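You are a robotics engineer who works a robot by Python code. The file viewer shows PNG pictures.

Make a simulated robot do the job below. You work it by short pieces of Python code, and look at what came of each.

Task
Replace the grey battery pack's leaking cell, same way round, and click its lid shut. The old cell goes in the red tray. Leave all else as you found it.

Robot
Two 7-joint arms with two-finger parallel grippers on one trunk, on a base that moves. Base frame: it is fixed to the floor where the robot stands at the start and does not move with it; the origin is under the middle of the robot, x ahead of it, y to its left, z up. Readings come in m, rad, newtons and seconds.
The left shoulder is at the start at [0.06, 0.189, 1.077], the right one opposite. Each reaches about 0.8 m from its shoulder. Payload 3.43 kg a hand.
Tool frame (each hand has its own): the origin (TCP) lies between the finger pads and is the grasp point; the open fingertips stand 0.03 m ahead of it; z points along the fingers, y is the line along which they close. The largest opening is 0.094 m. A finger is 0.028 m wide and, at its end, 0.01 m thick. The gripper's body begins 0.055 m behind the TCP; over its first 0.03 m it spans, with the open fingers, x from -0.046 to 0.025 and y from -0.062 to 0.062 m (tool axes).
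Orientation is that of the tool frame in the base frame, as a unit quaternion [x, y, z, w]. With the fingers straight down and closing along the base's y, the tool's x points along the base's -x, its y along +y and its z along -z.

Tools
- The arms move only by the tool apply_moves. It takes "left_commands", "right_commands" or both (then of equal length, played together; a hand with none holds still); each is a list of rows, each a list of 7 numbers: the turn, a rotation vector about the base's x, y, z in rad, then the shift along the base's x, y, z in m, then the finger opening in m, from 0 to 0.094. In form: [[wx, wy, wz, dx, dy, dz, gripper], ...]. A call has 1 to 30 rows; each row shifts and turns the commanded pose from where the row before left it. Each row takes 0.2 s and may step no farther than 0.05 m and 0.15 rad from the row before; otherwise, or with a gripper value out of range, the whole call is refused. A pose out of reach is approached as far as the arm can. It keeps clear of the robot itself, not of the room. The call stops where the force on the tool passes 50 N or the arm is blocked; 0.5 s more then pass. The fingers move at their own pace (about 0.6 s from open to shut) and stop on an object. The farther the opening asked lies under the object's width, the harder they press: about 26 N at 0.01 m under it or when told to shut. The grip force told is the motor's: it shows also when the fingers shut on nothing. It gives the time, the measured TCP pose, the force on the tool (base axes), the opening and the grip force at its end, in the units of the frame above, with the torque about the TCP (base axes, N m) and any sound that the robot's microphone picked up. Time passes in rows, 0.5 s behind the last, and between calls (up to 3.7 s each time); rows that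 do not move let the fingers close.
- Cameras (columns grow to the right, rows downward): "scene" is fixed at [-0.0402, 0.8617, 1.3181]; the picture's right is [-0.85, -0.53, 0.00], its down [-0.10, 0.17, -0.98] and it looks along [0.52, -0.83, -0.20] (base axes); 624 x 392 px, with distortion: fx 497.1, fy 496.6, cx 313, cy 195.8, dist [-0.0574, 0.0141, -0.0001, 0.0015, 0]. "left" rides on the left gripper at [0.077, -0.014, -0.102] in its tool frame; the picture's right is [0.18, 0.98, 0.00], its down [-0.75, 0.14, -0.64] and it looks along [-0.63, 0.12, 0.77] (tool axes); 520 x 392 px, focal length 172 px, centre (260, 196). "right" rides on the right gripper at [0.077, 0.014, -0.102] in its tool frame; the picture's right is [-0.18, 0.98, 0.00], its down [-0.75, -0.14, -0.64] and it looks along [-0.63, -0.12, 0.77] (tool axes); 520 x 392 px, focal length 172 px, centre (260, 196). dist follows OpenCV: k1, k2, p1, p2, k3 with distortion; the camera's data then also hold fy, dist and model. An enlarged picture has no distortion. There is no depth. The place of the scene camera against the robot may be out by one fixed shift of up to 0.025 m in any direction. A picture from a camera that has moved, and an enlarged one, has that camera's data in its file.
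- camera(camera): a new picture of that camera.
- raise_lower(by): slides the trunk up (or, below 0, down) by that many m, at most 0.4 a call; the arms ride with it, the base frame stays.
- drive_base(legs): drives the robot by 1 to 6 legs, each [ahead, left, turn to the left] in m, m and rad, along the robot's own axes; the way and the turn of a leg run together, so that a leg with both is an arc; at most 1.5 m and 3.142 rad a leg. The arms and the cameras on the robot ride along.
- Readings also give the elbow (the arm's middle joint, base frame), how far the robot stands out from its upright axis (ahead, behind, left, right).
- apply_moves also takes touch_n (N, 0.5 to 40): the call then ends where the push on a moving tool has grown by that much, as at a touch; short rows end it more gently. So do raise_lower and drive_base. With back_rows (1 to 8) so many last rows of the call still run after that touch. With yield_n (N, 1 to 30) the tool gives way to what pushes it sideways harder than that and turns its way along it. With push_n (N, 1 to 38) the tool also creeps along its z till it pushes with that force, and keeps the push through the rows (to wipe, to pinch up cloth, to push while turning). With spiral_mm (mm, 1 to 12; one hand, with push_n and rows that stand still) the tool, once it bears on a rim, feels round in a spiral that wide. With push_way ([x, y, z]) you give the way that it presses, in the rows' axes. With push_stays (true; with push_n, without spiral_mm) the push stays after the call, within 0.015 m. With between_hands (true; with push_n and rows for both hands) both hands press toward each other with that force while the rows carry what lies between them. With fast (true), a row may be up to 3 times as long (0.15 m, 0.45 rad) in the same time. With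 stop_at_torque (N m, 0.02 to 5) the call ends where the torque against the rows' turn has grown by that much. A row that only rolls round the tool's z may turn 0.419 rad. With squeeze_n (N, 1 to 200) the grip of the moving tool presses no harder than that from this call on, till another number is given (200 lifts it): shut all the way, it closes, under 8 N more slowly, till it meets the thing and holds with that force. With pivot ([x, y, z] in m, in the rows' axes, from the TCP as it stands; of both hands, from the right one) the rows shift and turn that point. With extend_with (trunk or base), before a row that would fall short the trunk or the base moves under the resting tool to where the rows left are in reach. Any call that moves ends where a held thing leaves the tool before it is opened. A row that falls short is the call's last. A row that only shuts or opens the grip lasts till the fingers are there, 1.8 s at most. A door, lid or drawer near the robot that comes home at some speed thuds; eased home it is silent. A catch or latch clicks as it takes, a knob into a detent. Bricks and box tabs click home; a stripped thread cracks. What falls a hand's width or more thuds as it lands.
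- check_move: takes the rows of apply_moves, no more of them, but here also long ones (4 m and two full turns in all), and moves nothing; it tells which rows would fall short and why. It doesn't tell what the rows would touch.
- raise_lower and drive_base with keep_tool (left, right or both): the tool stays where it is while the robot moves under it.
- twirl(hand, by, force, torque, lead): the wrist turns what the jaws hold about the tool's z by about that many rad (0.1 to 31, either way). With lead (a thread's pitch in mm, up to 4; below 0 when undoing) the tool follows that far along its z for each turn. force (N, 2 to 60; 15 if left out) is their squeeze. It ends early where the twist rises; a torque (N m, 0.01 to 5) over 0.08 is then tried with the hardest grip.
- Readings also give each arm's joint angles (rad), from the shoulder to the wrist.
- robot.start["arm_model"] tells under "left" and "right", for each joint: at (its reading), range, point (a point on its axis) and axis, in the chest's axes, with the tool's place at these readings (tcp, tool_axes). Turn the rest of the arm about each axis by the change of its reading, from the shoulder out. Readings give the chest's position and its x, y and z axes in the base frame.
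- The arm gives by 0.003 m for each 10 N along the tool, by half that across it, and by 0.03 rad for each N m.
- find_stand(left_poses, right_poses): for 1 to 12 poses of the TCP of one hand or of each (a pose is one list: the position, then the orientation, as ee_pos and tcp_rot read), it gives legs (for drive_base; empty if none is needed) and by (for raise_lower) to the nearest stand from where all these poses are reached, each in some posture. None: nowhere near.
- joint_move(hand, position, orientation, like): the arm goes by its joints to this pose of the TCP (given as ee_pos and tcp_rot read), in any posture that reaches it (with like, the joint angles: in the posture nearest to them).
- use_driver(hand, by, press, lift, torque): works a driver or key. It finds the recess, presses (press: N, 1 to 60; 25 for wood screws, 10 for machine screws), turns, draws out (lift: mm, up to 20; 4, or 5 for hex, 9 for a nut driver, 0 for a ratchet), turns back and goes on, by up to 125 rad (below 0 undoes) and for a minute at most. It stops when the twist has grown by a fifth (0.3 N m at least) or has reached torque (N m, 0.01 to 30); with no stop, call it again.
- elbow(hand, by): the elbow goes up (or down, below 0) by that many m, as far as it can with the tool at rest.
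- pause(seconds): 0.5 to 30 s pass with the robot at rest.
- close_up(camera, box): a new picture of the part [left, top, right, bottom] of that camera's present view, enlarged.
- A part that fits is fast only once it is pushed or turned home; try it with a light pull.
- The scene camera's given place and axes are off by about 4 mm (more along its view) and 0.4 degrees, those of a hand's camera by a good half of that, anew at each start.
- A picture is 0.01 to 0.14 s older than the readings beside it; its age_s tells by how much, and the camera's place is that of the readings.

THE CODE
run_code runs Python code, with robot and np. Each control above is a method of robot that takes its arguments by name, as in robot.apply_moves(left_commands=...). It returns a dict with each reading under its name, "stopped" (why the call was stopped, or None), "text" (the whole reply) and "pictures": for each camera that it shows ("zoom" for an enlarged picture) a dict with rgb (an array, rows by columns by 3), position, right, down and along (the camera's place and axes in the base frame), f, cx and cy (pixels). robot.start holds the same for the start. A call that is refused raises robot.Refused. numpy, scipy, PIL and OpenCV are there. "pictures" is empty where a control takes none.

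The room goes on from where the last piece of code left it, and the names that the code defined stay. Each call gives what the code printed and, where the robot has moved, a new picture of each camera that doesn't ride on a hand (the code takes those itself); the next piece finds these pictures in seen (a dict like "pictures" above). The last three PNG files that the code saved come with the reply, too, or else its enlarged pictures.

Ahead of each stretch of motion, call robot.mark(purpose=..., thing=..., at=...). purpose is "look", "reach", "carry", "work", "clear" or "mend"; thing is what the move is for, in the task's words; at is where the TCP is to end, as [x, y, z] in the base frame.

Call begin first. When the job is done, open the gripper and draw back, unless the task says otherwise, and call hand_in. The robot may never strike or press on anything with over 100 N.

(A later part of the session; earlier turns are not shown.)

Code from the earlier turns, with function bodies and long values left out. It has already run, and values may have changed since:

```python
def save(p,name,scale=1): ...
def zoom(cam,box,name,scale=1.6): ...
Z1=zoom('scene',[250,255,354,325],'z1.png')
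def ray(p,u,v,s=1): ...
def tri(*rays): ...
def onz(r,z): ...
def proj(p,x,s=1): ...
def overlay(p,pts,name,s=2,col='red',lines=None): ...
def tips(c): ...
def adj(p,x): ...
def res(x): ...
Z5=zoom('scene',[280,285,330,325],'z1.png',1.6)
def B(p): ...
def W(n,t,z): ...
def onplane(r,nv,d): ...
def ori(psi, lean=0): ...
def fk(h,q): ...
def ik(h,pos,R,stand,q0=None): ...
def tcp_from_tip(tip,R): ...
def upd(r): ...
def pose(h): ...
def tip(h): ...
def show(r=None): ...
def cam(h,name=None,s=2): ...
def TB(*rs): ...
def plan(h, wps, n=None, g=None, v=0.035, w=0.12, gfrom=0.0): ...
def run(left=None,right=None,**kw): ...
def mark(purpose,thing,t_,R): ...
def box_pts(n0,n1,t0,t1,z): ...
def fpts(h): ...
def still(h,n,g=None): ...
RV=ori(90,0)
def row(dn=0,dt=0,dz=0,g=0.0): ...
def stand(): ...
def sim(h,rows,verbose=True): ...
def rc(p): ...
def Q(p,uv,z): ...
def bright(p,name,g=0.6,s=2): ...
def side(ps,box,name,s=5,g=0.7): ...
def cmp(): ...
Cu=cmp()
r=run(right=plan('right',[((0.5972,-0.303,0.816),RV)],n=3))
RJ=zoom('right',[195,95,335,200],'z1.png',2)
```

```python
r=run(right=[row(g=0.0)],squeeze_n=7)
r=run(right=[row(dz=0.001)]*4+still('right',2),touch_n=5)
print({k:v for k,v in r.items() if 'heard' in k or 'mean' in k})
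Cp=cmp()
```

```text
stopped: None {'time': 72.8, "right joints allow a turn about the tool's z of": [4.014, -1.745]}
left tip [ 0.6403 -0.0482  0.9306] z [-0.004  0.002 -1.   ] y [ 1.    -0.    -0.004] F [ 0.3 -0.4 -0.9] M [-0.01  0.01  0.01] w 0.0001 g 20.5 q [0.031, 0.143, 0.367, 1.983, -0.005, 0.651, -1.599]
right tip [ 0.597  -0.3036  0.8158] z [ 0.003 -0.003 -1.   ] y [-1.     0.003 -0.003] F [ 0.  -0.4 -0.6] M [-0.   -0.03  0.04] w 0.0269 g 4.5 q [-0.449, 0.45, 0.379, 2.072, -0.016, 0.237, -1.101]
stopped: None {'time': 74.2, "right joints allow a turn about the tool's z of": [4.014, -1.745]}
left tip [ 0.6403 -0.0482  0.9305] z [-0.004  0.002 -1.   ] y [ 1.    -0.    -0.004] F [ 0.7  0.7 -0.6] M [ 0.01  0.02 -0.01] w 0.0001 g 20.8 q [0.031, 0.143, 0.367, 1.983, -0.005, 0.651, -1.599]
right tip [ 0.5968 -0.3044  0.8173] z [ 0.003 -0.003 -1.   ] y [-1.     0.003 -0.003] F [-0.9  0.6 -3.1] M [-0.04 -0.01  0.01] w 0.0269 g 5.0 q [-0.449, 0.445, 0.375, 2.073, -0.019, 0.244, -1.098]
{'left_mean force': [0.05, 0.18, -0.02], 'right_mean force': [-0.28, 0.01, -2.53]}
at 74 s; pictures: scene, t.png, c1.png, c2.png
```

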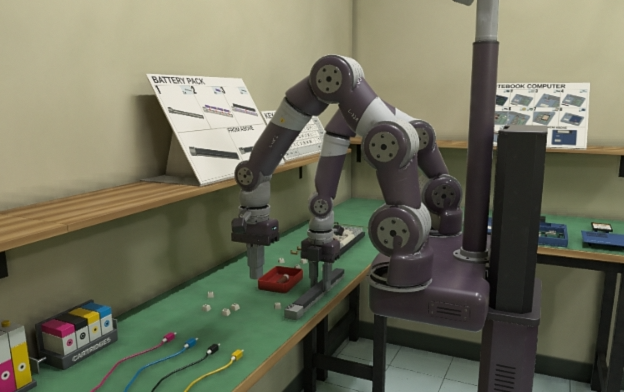

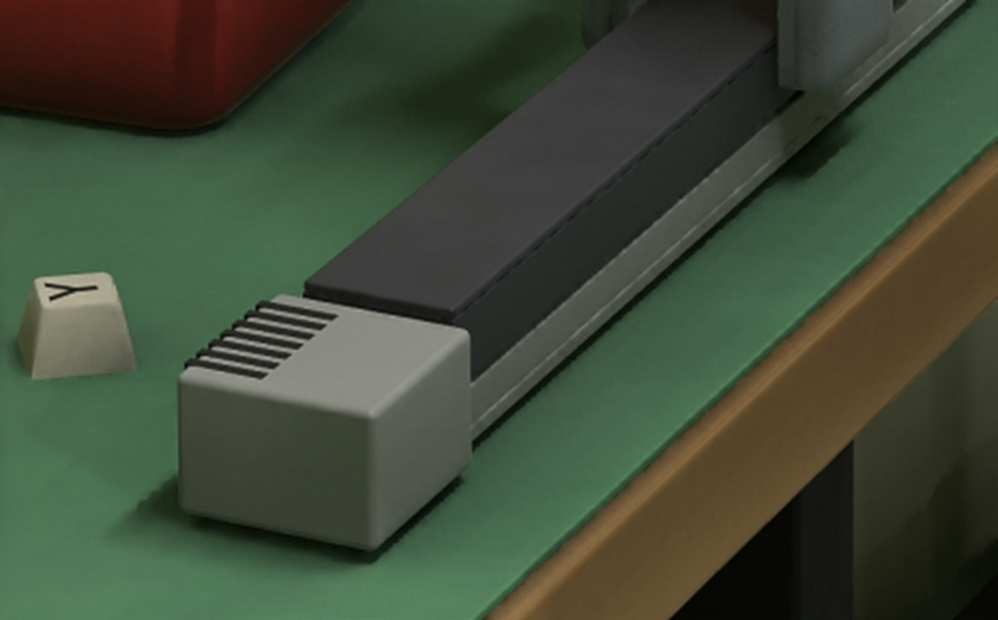

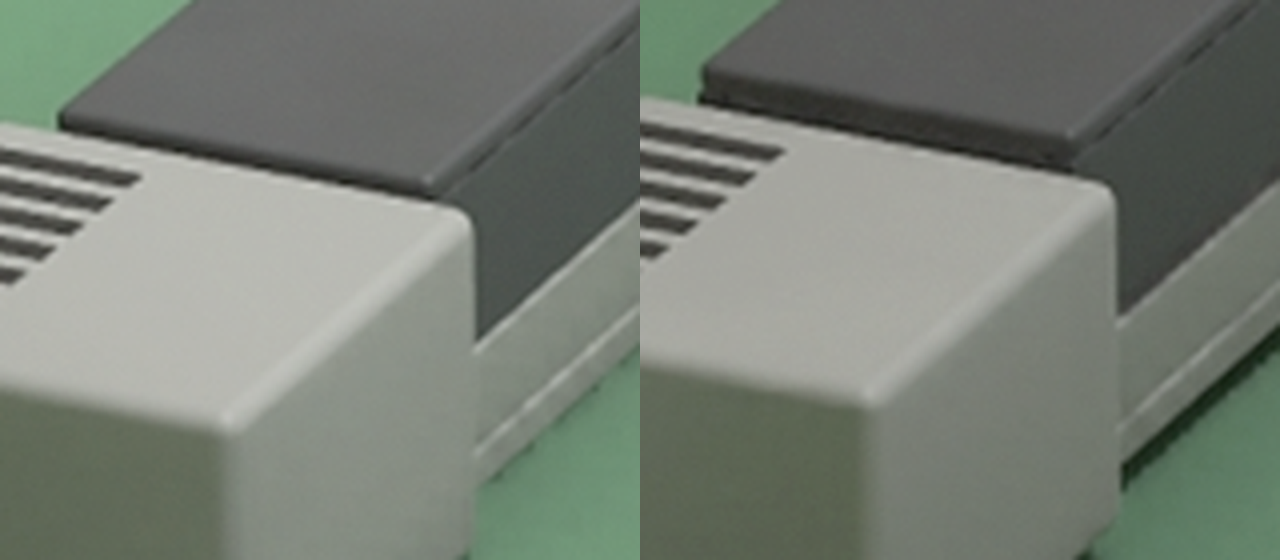

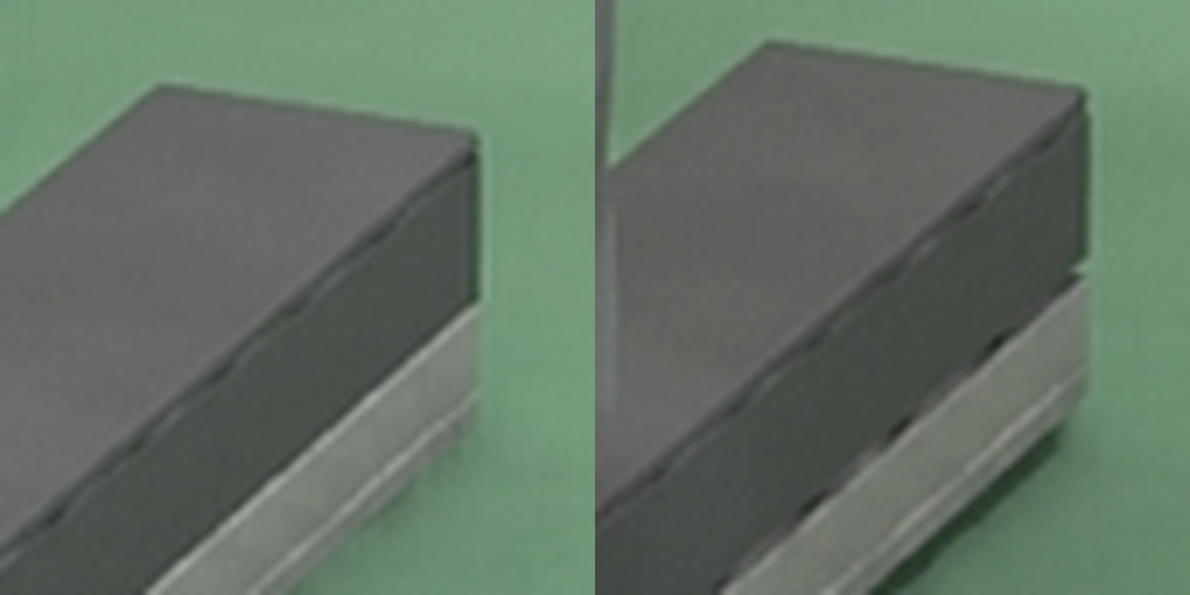

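```python
mark('work',"grey battery pack's lid",(0.597,-0.3036,0.8145),RV)
r=run(right=[row(dz=-0.002),row(dz=-0.002),row(dz=-0.001)])
r=run(right=[row(g=0.0)]*2,squeeze_n=200)
Cq=cmp()
```

```text
stopped: None {'time': 74.9, "right joints allow a turn about the tool's z of": [4.014, -1.745]}
left tip [ 0.6402 -0.0482  0.9306] z [-0.004  0.002 -1.   ] y [ 1.    -0.    -0.004] F [-0.4 -0.1  0.3] M [-0.01  0.01  0.02] w 0.0001 g 20.2 q [0.031, 0.143, 0.367, 1.983, -0.005, 0.651, -1.599]
right tip [ 0.597  -0.3041  0.8157] z [ 0.003 -0.003 -1.   ] y [-1.     0.003 -0.003] F [ 0.5 -0.6  3. ] M [-0.02  0.03  0.02] w 0.0269 g 4.7 q [-0.449, 0.45, 0.38, 2.072, -0.017, 0.237, -1.1]
stopped: None {'time': 75.4, "right joints allow a turn about the tool's z of": [4.014, -1.745]}
left tip [ 0.6401 -0.0483  0.9304] z [-0.004  0.002 -1.   ] y [ 1.    -0.    -0.004] F [ 0.  -0.4  0. ] M [-0.01 -0.02 -0.02] w 0.0001 g 20.6 q [0.031, 0.145, 0.367, 1.981, -0.005, 0.651, -1.599]
right tip [ 0.597  -0.3041  0.8156] z [ 0.003 -0.003 -1.   ] y [-1.     0.003 -0.003] F [-0.   0.7  4.5] M [ 0.    0.01 -0.03] w 0.026 g 24.7 q [-0.449, 0.452, 0.379, 2.07, -0.017, 0.239, -1.101]
at 75 s; pictures: scene, t.png, c1.png, c2.png
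```

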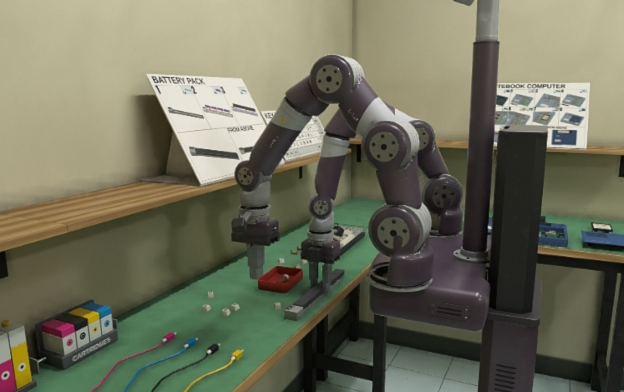

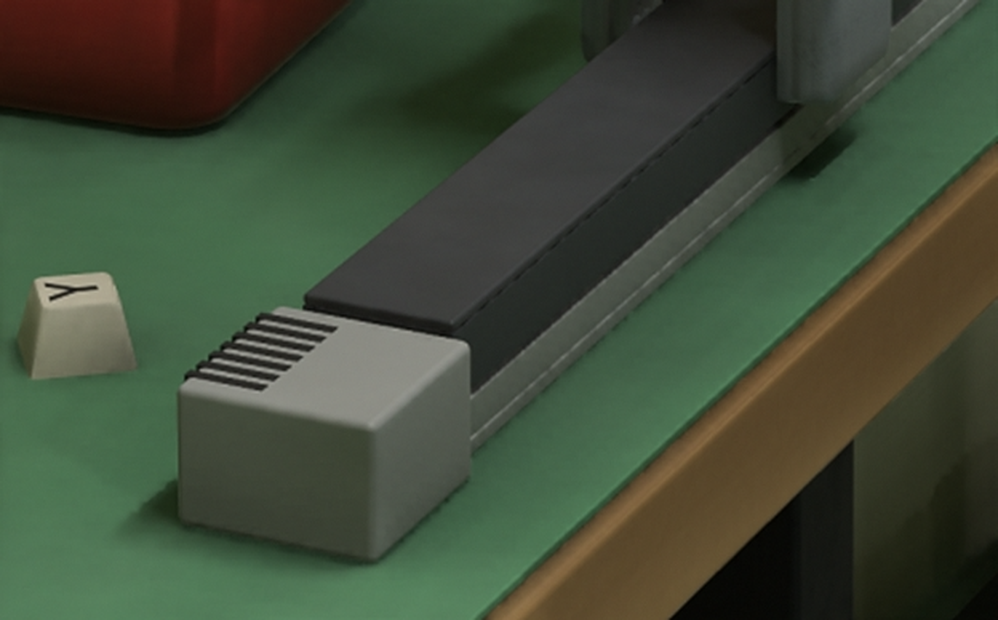

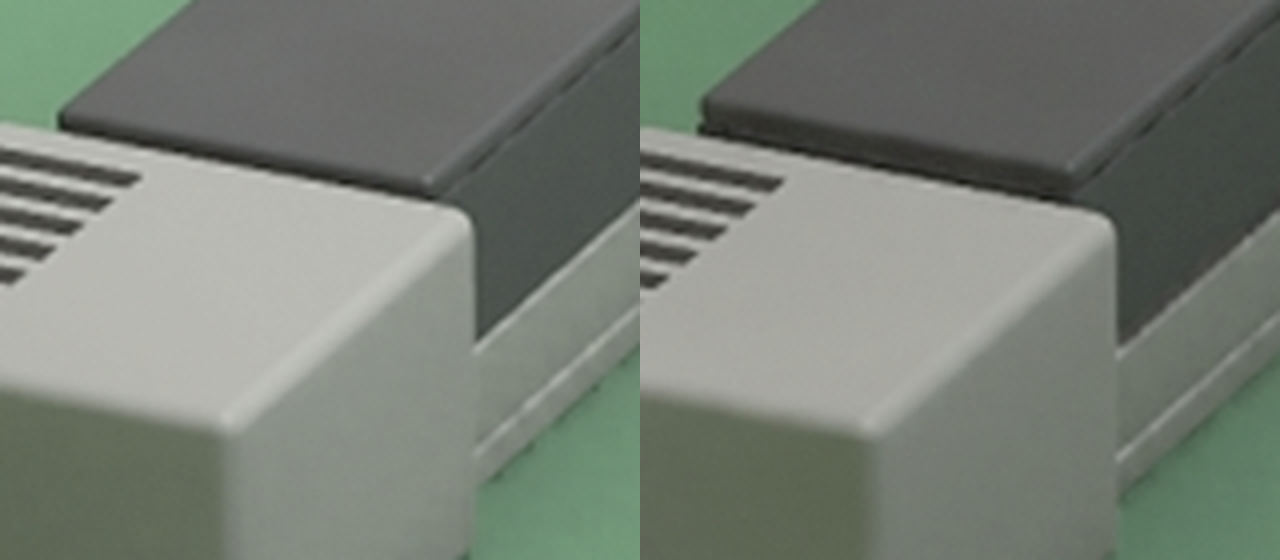

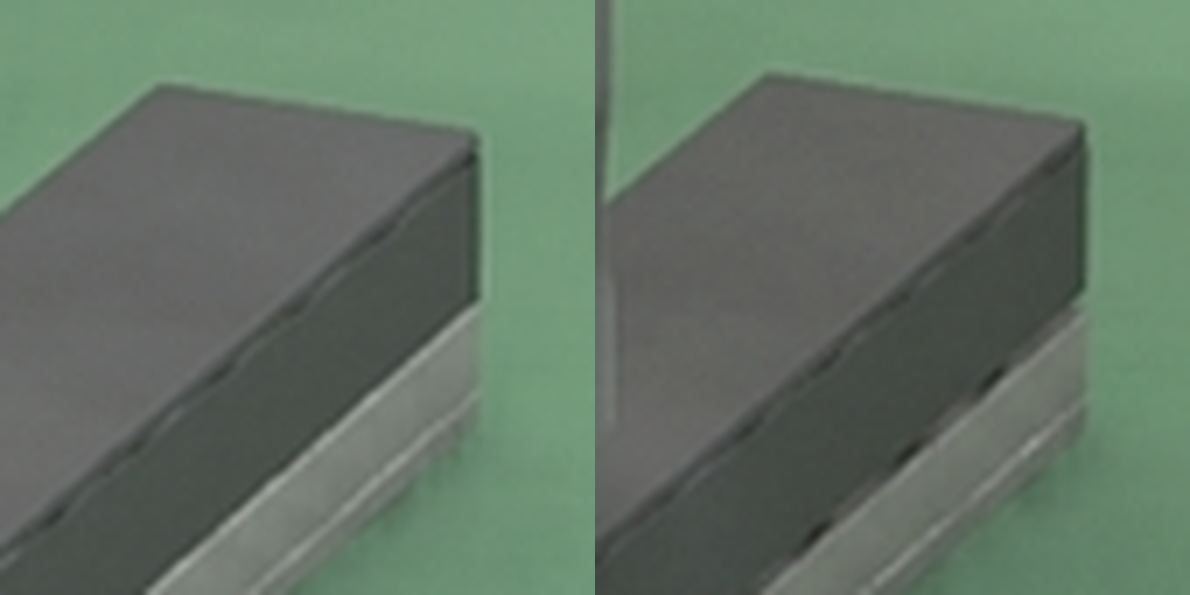

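```python
mark('clear',"grey battery pack's lid",(0.59,-0.33,0.93),RV)
r=run(right=[row(g=0.05)])
b=plan('right',[((0.597,-0.305,0.85),RV),((0.59,-0.33,0.93),RV)],n=6,g=0.094,gfrom=0.4)
r=run(left=still('left',6,0.094),right=b)
Ce=cmp()
SE=zoom('scene',[180,200,400,340],'z1.png',2);R9=cam('right','r.png');SE2=zoom('scene',[250,255,354,325],'z2.png')
```

```text
stopped: None {'time': 76.4, "right joints allow a turn about the tool's z of": [4.014, -1.745]}
left tip [ 0.6402 -0.0482  0.9305] z [-0.004  0.002 -1.   ] y [ 1.    -0.    -0.004] F [-0.7 -1.   0.5] M [-0.02  0.02 -0.01] w 0.0001 g 20.3 q [0.031, 0.143, 0.367, 1.983, -0.005, 0.651, -1.599]
right tip [ 0.5969 -0.3041  0.816 ] z [-0.    -0.003 -1.   ] y [-1.     0.003  0.   ] F [-0.1 -0.6  0.9] M [ 0.   -0.04  0.02] w 0.0501 g 0.0 q [-0.449, 0.45, 0.379, 2.07, -0.016, 0.241, -1.103]
stopped: None {'time': 78.2, "left joints allow a turn about the tool's z of": [1.396, -4.538], "right joints allow a turn about the tool's z of": [4.189, -1.745]}
left tip [ 0.6399 -0.0482  0.9305] z [-0.007  0.002 -1.   ] y [ 1.    -0.003 -0.007] F [ 0.3 -0.1  0.5] M [-0.02 -0.03  0.  ] w 0.094 g 0.1 q [0.031, 0.148, 0.365, 1.977, -0.002, 0.658, -1.602]
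right tip [ 0.59   -0.3296  0.9302] z [ 0.005  0.007 -1.   ] y [-1.     0.006 -0.005] F [-0.4 -0.3  0.9] M [-0.01 -0.03 -0.02] w 0.0934 g 0.1 q [-0.372, 0.141, 0.232, 2.19, 0.009, 0.569, -1.203]
at 78 s; pictures: scene, z1.png, r.png, z2.png
```

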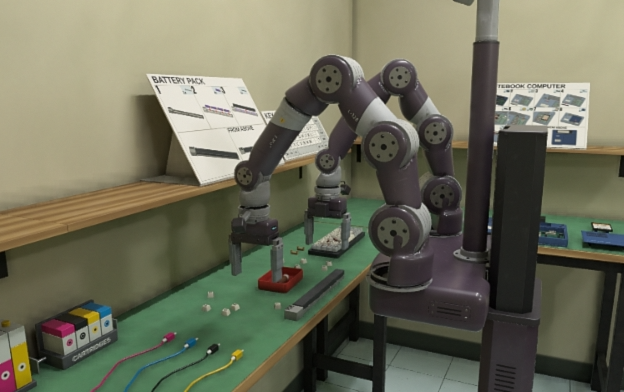

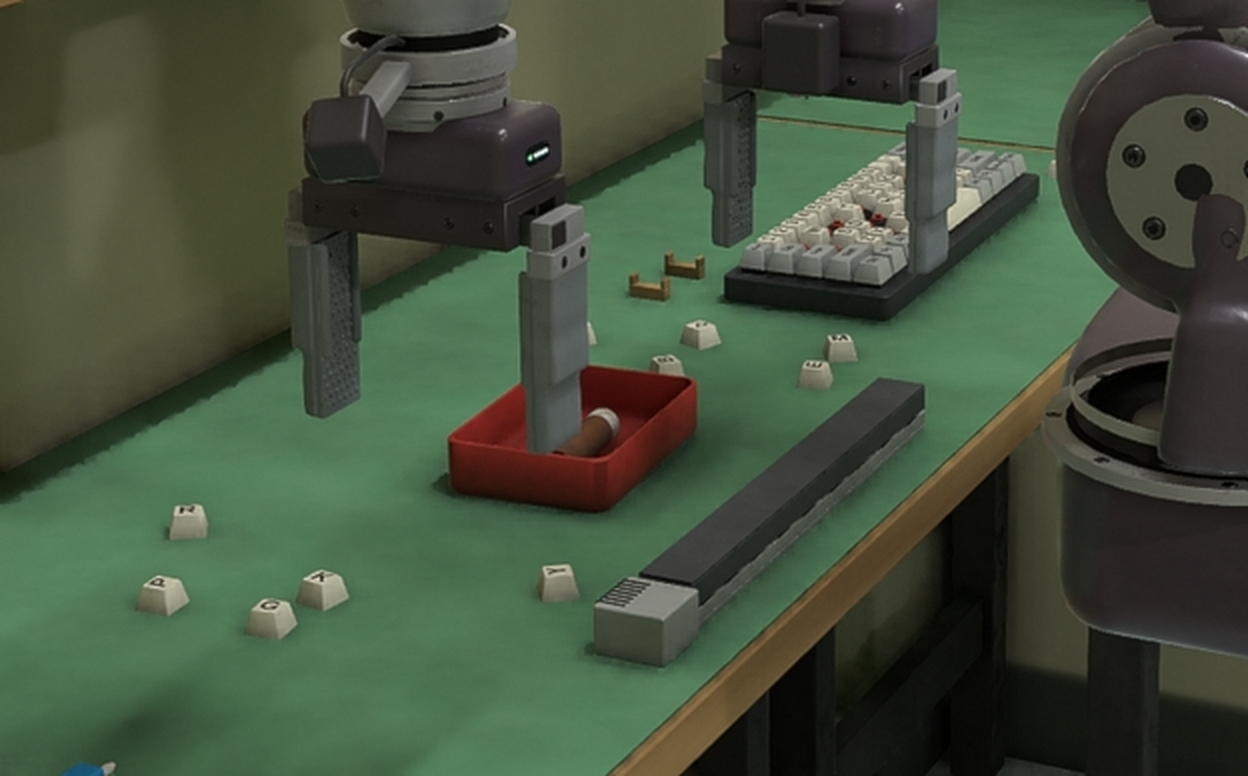

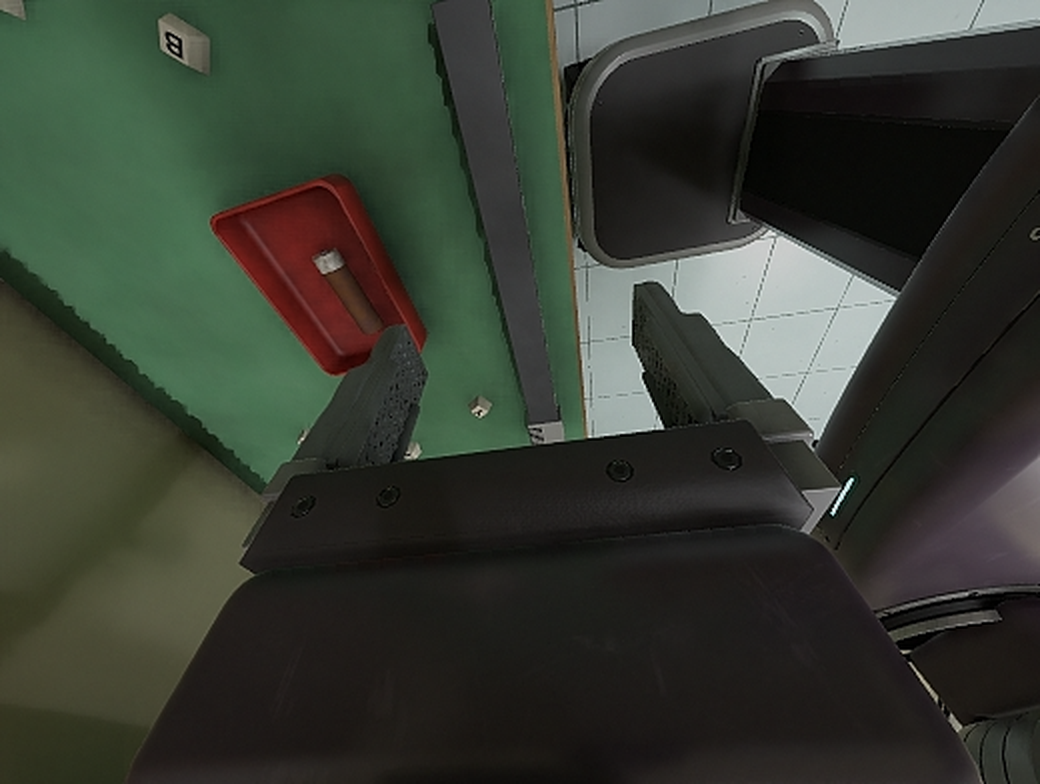

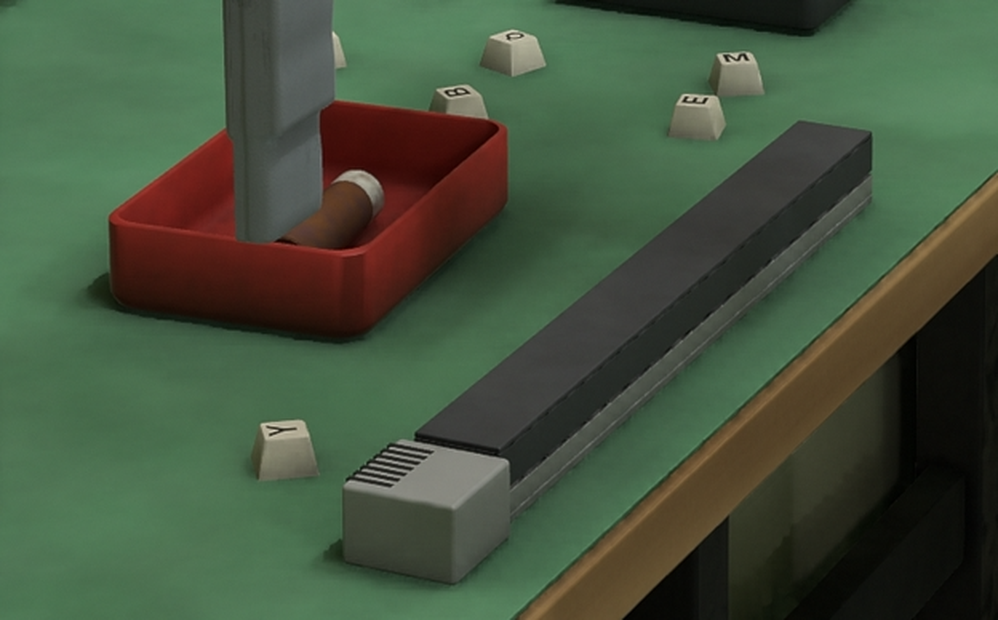

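Request:
hand_in()

```text
Handed in.
```

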